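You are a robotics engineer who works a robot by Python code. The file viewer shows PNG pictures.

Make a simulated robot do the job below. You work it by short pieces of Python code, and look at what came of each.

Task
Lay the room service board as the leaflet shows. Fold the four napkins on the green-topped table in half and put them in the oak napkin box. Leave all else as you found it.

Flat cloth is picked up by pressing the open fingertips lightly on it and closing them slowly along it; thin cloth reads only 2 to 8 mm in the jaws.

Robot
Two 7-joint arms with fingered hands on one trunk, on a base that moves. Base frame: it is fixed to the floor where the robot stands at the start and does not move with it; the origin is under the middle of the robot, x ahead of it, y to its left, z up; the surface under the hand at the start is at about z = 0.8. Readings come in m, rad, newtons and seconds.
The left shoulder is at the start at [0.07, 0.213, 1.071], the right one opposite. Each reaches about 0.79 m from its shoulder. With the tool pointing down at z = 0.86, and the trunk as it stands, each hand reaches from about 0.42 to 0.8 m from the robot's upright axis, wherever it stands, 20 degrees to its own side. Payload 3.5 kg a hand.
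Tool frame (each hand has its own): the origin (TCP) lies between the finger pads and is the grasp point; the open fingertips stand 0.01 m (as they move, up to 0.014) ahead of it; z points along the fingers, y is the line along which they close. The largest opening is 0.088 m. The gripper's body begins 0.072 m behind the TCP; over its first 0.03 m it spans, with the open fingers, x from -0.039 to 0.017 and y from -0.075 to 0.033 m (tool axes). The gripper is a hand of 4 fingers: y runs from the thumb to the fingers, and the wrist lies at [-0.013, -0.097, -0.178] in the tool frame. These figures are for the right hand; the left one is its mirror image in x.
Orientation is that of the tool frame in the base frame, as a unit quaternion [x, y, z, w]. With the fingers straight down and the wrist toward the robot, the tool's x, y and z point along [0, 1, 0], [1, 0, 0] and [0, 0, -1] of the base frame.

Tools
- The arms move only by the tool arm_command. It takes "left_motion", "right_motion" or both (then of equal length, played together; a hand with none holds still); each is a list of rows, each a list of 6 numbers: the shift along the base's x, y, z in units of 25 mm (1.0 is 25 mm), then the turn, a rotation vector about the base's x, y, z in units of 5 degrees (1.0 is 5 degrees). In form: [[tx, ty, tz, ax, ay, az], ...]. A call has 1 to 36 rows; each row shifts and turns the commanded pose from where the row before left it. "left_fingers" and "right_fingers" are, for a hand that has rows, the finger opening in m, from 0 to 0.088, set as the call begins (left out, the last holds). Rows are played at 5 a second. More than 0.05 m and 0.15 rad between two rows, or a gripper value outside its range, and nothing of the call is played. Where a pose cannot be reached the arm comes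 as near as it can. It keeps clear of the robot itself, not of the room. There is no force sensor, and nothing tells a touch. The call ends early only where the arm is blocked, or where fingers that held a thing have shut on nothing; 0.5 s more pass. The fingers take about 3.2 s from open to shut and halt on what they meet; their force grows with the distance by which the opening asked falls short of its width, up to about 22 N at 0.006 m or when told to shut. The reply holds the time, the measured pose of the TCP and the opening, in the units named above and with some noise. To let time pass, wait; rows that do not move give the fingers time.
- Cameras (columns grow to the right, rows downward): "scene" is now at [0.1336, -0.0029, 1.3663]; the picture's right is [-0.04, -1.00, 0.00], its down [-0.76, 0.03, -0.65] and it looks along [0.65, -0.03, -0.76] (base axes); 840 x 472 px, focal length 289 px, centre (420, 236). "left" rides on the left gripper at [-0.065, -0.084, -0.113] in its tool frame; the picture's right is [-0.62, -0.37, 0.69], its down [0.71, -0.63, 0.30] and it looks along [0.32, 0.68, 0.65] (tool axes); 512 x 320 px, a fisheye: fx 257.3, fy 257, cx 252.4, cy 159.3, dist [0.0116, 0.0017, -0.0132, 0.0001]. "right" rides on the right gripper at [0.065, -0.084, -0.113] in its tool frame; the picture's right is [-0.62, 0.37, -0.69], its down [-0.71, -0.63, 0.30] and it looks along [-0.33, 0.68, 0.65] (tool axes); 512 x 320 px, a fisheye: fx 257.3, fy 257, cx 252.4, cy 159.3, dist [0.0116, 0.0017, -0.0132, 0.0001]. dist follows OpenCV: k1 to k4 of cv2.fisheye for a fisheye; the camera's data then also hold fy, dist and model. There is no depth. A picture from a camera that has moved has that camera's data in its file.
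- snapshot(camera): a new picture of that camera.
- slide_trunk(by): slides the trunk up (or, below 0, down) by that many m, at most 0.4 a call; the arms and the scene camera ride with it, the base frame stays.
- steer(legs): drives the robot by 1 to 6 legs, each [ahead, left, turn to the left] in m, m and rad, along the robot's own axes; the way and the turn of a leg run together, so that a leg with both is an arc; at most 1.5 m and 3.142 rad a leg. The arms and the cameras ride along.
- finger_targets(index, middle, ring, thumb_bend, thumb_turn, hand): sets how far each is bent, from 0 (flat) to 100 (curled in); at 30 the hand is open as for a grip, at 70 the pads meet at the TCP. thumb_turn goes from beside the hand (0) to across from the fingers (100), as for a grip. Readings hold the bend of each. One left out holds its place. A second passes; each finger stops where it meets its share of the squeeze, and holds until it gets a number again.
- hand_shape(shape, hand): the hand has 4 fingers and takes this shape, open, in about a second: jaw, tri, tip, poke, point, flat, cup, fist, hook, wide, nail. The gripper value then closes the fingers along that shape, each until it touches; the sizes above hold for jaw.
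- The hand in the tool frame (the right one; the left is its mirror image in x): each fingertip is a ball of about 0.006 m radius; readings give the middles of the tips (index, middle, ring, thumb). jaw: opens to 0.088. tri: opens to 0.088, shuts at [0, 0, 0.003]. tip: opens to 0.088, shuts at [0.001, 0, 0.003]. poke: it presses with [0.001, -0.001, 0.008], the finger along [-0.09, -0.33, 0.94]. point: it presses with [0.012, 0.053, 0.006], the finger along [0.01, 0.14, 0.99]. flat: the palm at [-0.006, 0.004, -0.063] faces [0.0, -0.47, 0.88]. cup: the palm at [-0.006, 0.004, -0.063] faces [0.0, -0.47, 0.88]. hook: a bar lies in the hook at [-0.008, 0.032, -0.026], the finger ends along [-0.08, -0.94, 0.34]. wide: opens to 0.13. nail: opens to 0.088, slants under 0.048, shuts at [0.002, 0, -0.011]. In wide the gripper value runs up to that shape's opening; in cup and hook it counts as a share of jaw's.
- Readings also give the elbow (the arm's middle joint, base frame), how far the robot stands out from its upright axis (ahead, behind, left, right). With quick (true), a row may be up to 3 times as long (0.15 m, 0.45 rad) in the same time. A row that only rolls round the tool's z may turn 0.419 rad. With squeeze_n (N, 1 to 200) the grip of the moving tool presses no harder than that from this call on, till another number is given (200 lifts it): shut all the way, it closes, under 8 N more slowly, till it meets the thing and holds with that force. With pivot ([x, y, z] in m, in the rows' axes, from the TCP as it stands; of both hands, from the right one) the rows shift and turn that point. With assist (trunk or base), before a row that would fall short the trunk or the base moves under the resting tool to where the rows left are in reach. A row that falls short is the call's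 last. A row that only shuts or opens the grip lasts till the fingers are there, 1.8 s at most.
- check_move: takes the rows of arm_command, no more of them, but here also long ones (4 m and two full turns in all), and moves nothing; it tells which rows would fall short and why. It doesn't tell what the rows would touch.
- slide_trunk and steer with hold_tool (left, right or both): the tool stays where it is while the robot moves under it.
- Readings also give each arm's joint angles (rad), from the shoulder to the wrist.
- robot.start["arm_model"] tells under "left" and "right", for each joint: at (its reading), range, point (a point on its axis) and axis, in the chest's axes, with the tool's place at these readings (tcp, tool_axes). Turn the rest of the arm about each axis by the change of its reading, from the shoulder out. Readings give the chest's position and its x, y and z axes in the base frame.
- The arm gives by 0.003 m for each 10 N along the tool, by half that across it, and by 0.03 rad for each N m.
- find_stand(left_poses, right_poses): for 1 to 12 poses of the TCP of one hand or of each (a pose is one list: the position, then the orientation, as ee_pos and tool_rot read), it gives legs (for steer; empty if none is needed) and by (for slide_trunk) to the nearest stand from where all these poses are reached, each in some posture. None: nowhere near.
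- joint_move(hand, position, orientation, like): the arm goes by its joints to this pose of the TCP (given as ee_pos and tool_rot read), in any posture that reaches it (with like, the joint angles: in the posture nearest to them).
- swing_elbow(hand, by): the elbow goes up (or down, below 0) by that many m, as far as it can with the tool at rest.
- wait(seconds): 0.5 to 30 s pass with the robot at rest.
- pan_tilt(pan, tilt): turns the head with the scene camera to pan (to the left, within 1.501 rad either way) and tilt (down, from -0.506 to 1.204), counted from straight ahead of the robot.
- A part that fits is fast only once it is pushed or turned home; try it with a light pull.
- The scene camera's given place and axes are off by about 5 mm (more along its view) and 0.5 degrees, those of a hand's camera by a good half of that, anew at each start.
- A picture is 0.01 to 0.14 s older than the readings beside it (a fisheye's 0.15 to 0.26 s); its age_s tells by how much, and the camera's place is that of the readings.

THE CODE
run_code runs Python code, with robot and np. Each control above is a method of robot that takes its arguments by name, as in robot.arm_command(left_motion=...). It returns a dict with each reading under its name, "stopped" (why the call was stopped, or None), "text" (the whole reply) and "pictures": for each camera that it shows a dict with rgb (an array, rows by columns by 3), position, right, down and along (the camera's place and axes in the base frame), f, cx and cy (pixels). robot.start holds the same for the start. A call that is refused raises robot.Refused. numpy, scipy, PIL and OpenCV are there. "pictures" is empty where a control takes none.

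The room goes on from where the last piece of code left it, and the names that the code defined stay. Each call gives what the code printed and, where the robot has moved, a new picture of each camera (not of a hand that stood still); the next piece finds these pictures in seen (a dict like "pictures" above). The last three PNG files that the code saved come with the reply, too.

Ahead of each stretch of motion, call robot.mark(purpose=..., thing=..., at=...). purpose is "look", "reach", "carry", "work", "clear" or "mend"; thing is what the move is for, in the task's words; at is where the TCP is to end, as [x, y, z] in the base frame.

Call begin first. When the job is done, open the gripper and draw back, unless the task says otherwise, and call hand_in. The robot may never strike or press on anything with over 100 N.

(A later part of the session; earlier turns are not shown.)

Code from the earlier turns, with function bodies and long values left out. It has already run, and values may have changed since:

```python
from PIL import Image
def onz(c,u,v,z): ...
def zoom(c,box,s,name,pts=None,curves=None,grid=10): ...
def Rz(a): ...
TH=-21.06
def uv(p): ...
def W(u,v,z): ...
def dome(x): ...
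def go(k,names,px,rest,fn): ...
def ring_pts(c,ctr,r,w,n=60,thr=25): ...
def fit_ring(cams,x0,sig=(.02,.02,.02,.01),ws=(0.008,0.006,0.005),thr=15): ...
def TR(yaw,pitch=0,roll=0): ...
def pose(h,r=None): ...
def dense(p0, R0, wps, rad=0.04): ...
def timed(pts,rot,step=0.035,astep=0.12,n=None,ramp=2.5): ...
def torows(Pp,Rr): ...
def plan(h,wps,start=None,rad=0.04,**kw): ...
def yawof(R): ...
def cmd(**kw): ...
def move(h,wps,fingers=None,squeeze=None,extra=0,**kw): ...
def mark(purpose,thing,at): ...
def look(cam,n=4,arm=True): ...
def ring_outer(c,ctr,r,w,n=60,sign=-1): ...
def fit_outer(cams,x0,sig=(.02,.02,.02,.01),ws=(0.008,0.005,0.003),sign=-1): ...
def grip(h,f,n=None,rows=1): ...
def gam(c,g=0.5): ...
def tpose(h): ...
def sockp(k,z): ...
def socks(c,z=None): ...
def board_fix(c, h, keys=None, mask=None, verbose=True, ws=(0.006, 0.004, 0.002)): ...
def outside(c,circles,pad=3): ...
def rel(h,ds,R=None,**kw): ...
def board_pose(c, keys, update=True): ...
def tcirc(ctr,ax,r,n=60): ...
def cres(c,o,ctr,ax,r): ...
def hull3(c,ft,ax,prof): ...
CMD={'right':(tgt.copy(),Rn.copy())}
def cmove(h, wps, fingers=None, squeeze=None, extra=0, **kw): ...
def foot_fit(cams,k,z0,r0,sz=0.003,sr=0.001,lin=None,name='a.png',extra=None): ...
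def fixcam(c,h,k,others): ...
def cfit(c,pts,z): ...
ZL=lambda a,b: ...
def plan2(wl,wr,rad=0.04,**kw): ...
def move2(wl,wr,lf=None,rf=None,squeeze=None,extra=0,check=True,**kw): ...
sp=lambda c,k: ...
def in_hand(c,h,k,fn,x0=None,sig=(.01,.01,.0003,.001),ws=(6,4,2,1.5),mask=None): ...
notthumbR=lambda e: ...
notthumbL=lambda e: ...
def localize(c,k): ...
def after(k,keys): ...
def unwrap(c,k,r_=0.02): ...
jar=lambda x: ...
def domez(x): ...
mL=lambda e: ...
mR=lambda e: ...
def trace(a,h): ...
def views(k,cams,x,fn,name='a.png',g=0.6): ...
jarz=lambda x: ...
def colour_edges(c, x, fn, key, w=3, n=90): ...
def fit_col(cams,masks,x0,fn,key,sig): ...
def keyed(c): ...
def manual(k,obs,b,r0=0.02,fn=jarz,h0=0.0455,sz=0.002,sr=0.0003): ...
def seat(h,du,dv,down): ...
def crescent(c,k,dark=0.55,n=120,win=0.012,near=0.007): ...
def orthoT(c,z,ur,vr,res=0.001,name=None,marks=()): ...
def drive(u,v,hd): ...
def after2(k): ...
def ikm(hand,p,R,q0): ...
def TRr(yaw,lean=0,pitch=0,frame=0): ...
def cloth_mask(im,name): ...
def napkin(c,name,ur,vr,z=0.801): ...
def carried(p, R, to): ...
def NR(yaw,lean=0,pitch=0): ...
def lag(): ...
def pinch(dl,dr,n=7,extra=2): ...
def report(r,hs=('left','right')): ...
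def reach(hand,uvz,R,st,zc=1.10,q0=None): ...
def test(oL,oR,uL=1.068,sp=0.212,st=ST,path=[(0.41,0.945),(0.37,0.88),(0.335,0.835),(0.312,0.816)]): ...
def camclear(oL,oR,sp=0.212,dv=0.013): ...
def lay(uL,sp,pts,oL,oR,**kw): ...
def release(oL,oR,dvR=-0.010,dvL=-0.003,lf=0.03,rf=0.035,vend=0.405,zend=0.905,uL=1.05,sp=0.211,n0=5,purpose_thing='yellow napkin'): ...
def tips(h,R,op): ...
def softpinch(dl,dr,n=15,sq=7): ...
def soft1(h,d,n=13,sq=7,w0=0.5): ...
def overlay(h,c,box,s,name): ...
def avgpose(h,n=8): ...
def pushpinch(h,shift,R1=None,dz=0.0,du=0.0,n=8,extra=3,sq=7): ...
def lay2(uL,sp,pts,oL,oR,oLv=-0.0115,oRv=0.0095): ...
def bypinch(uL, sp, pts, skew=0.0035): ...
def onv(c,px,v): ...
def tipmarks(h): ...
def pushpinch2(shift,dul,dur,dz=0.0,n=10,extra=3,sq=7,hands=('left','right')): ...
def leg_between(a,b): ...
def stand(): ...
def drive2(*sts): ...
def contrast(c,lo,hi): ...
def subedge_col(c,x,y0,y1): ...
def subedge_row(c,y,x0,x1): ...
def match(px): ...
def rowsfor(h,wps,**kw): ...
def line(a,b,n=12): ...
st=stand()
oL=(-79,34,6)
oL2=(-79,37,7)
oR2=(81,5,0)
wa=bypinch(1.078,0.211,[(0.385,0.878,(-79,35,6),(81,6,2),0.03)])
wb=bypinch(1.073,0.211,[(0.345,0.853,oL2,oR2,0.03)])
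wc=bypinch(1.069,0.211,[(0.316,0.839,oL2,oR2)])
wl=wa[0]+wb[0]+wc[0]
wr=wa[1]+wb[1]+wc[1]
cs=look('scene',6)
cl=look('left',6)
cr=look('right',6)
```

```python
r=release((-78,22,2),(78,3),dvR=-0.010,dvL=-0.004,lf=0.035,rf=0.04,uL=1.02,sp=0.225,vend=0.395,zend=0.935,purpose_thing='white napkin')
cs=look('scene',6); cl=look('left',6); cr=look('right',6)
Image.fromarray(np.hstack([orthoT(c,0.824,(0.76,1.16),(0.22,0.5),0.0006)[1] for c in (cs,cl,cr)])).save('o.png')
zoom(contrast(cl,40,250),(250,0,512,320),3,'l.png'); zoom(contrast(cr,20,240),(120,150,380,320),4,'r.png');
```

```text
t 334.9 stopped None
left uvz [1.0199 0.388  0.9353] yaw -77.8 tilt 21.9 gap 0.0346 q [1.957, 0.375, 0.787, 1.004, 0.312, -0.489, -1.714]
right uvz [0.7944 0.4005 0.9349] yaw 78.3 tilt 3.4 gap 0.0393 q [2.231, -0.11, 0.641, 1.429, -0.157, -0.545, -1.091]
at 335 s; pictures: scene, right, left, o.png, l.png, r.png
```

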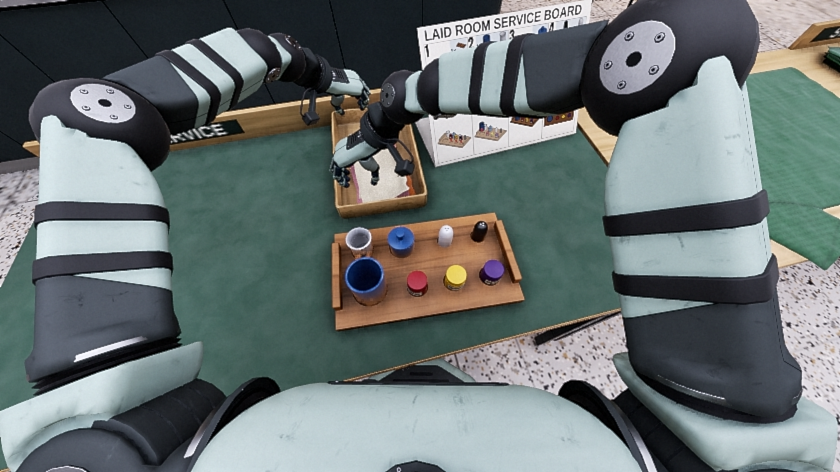

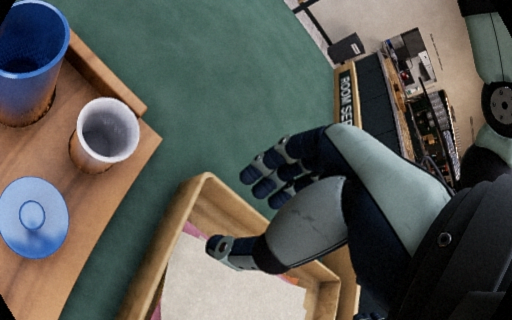

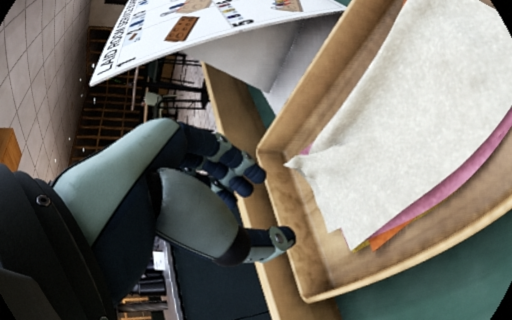

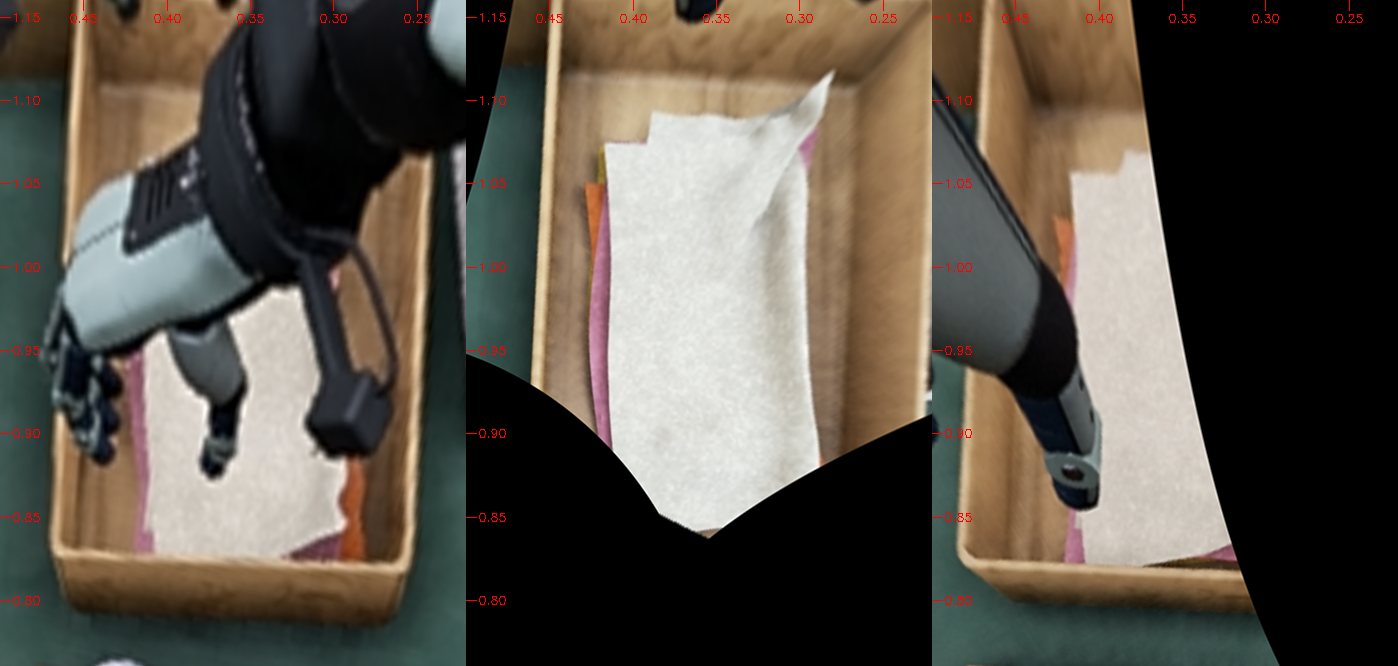

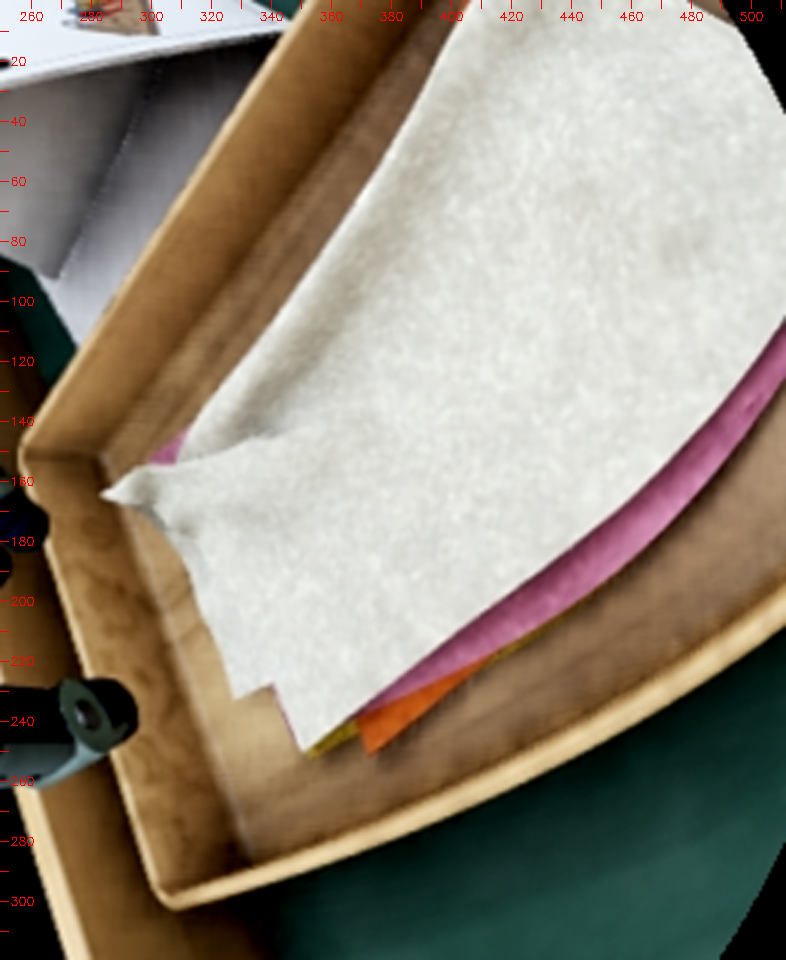

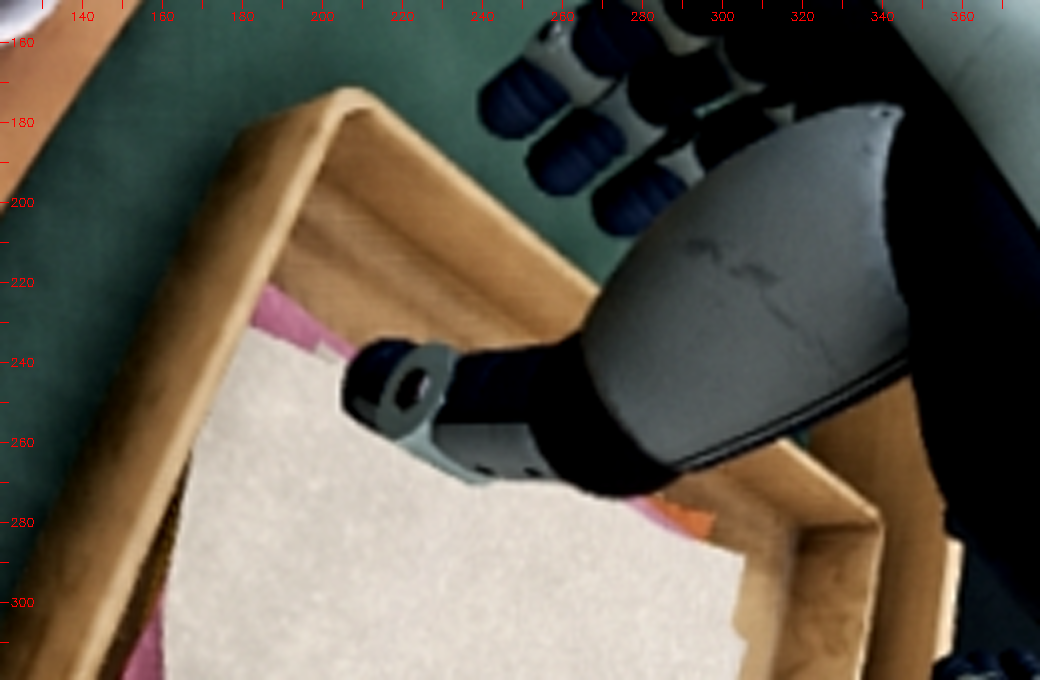

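```python
st=stand(); o=W(st[0],st[1],0); A=Rz(TH+st[2])
pl=o+A@np.array([0.45,0.30,1.01]); pr=o+A@np.array([0.42,-0.30,1.01])
RLe=NR(st[2]-35,5,10); RRe=NR(st[2]+30,3,10)
wl=[(CMD['left'][0]+W(-0.05,0.05,0.06),None,0.05),(pl,RLe)]; wr=[(CMD['right'][0]+W(-0.05,-0.06,0.07),None,0.05),(pr,RRe)]
mark('clear','oak napkin box',pl)
r=move2(wl,wr,lf=0.07,rf=0.07,squeeze=200,step=0.035)
cs=look('scene',8)
zoom(cs,(310,80,550,340),4,'s.png',grid=0)
orthoT(cs,0.824,(0.76,1.18),(0.2,0.52),0.0005,'o.png');
```

```text
t 339.1 stopped None
left uvz [0.7999 0.579  1.0101] yaw -48.6 tilt 11.0 gap 0.0703 q [2.672, 1.44, 0.895, 2.138, 1.037, -0.162, -1.391]
right uvz [0.6317 0.0018 1.0099] yaw 16.7 tilt 10.7 gap 0.0709 q [2.976, 1.546, 0.695, 2.243, 1.159, -0.127, -1.295]
at 339 s; pictures: scene, right, left, s.png, o.png
```

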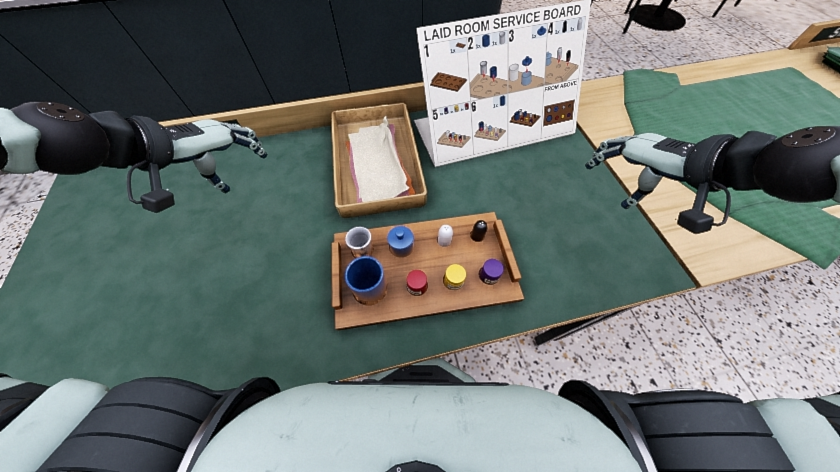

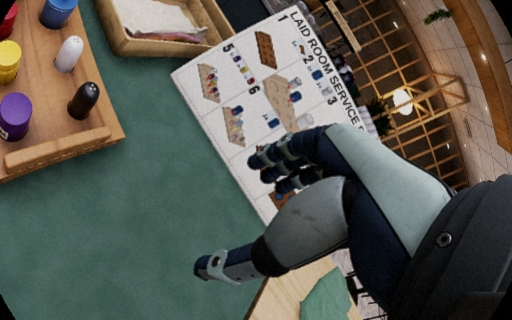

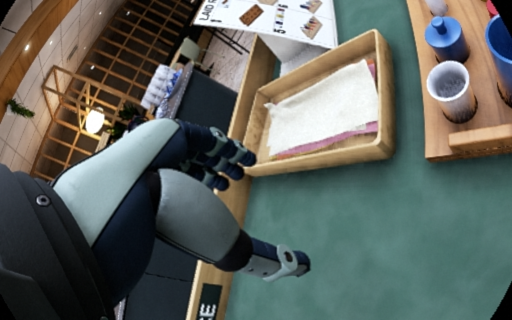

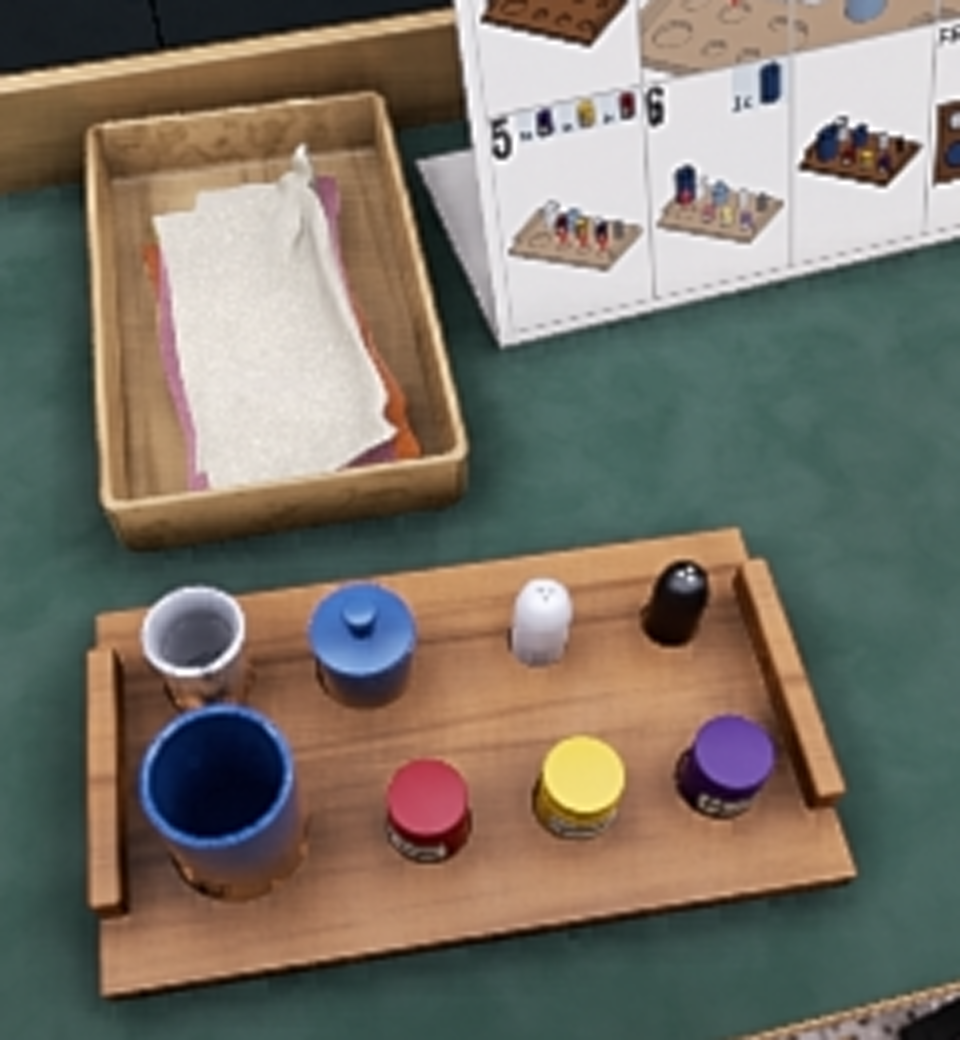

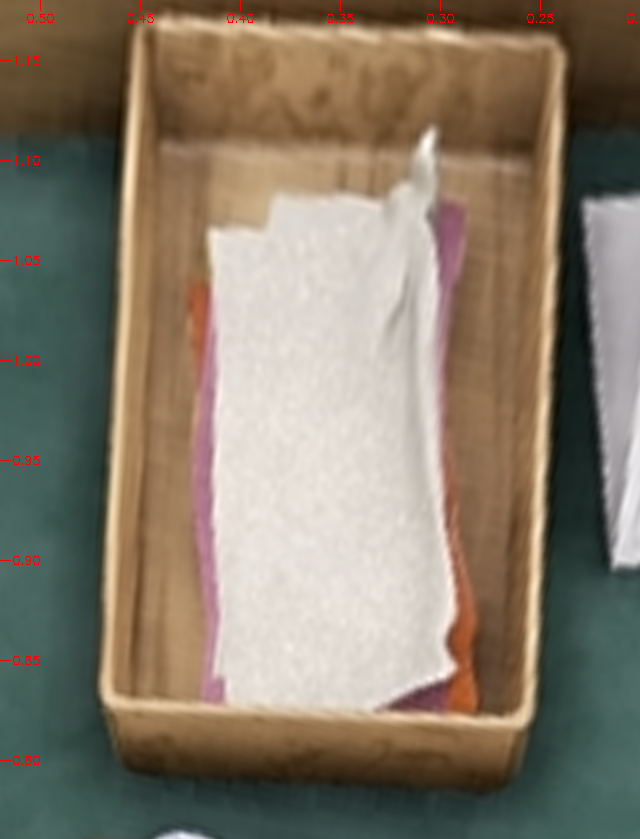

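```python
cl=look('left',8); cr=look('right',8); cs=look('scene',12)
zoom(cs,(410,0,600,175),6,'s.png',grid=0)
zoom(cl,(230,0,512,190),4,'l.png'); zoom(gam(cr,0.7),(0,0,260,190),4,'r.png')
for z in (0.84,0.85,0.86): print(z,uv(onz(cs,385.2,116,z)).round(3),uv(onz(cl,265.5,105.5,z)).round(3))
```

```text
0.84 [1.093 0.306] [1.089 0.302]
0.85 [1.08  0.307] [1.073 0.314]
0.86 [1.068 0.308] [1.058 0.326]
at 339 s; pictures: s.png, l.png, r.png
```

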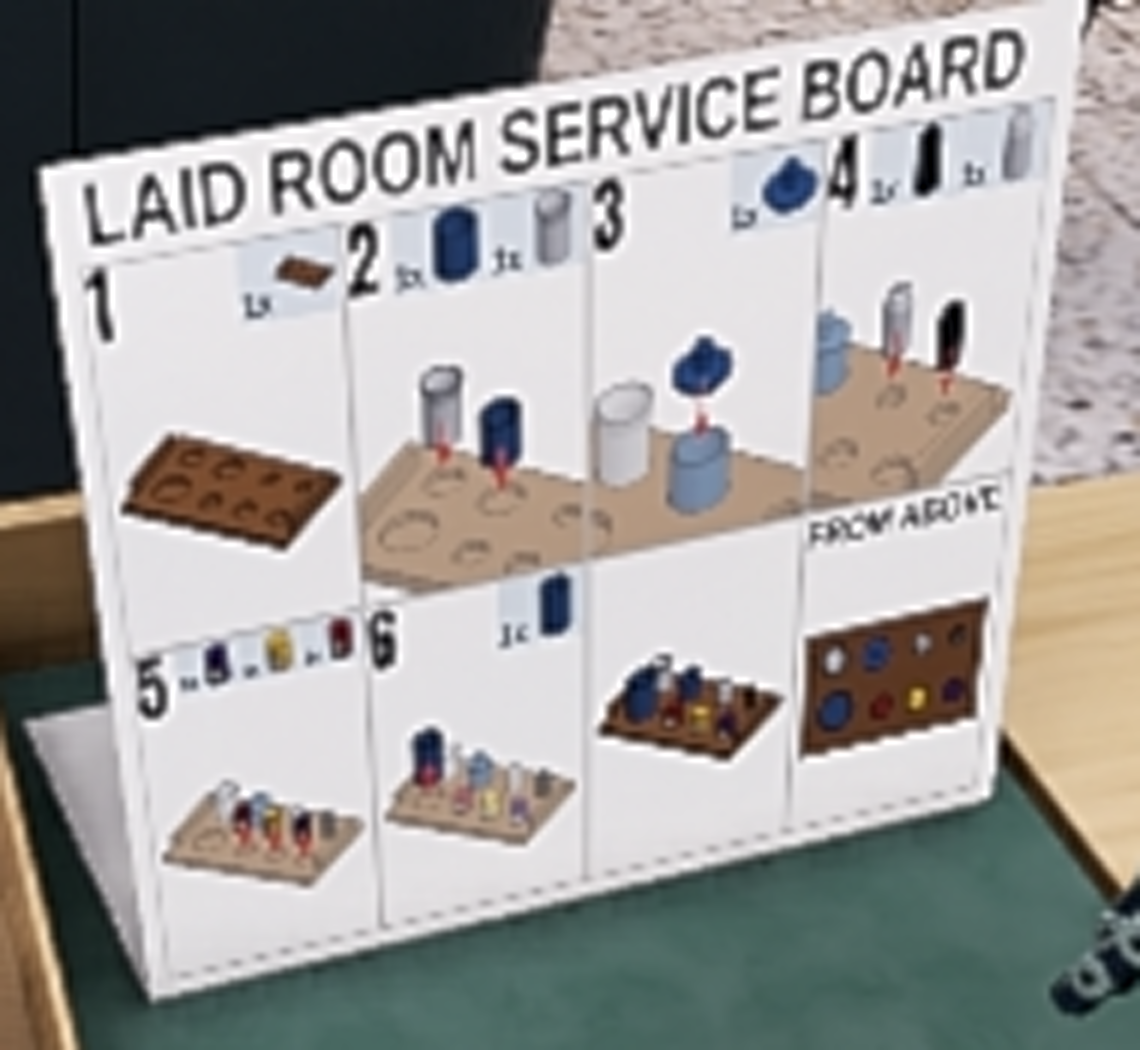

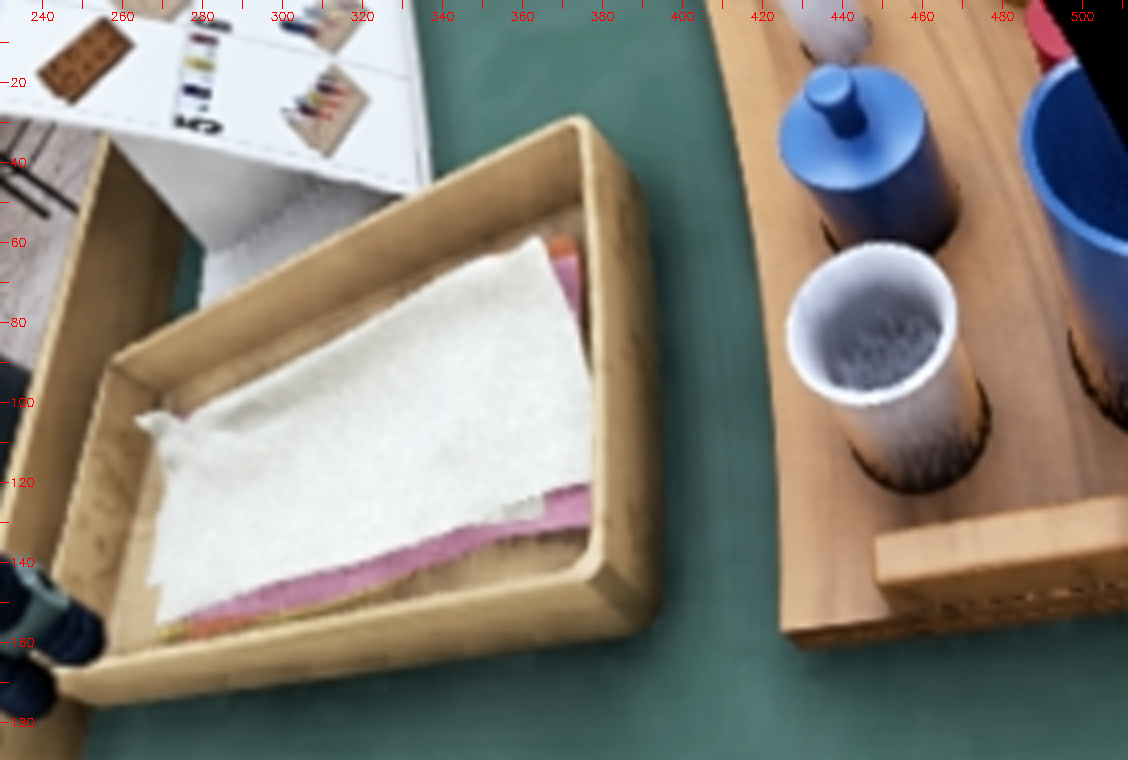

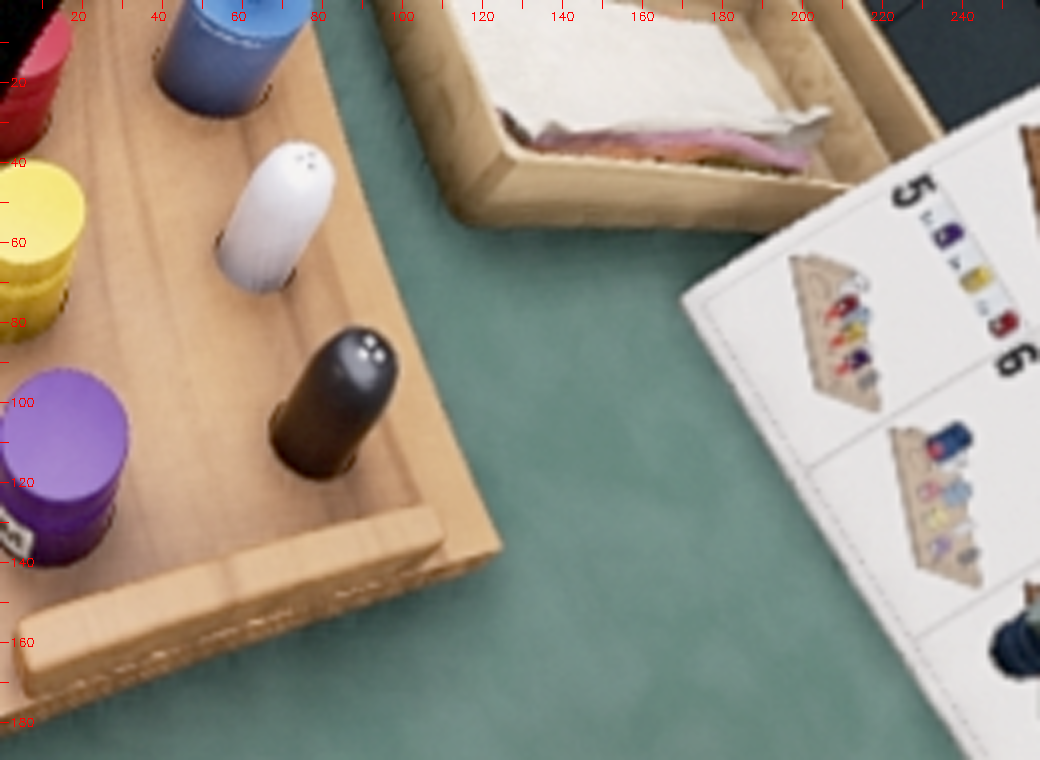

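Request:
hand_in()

```text
Handed in.
```

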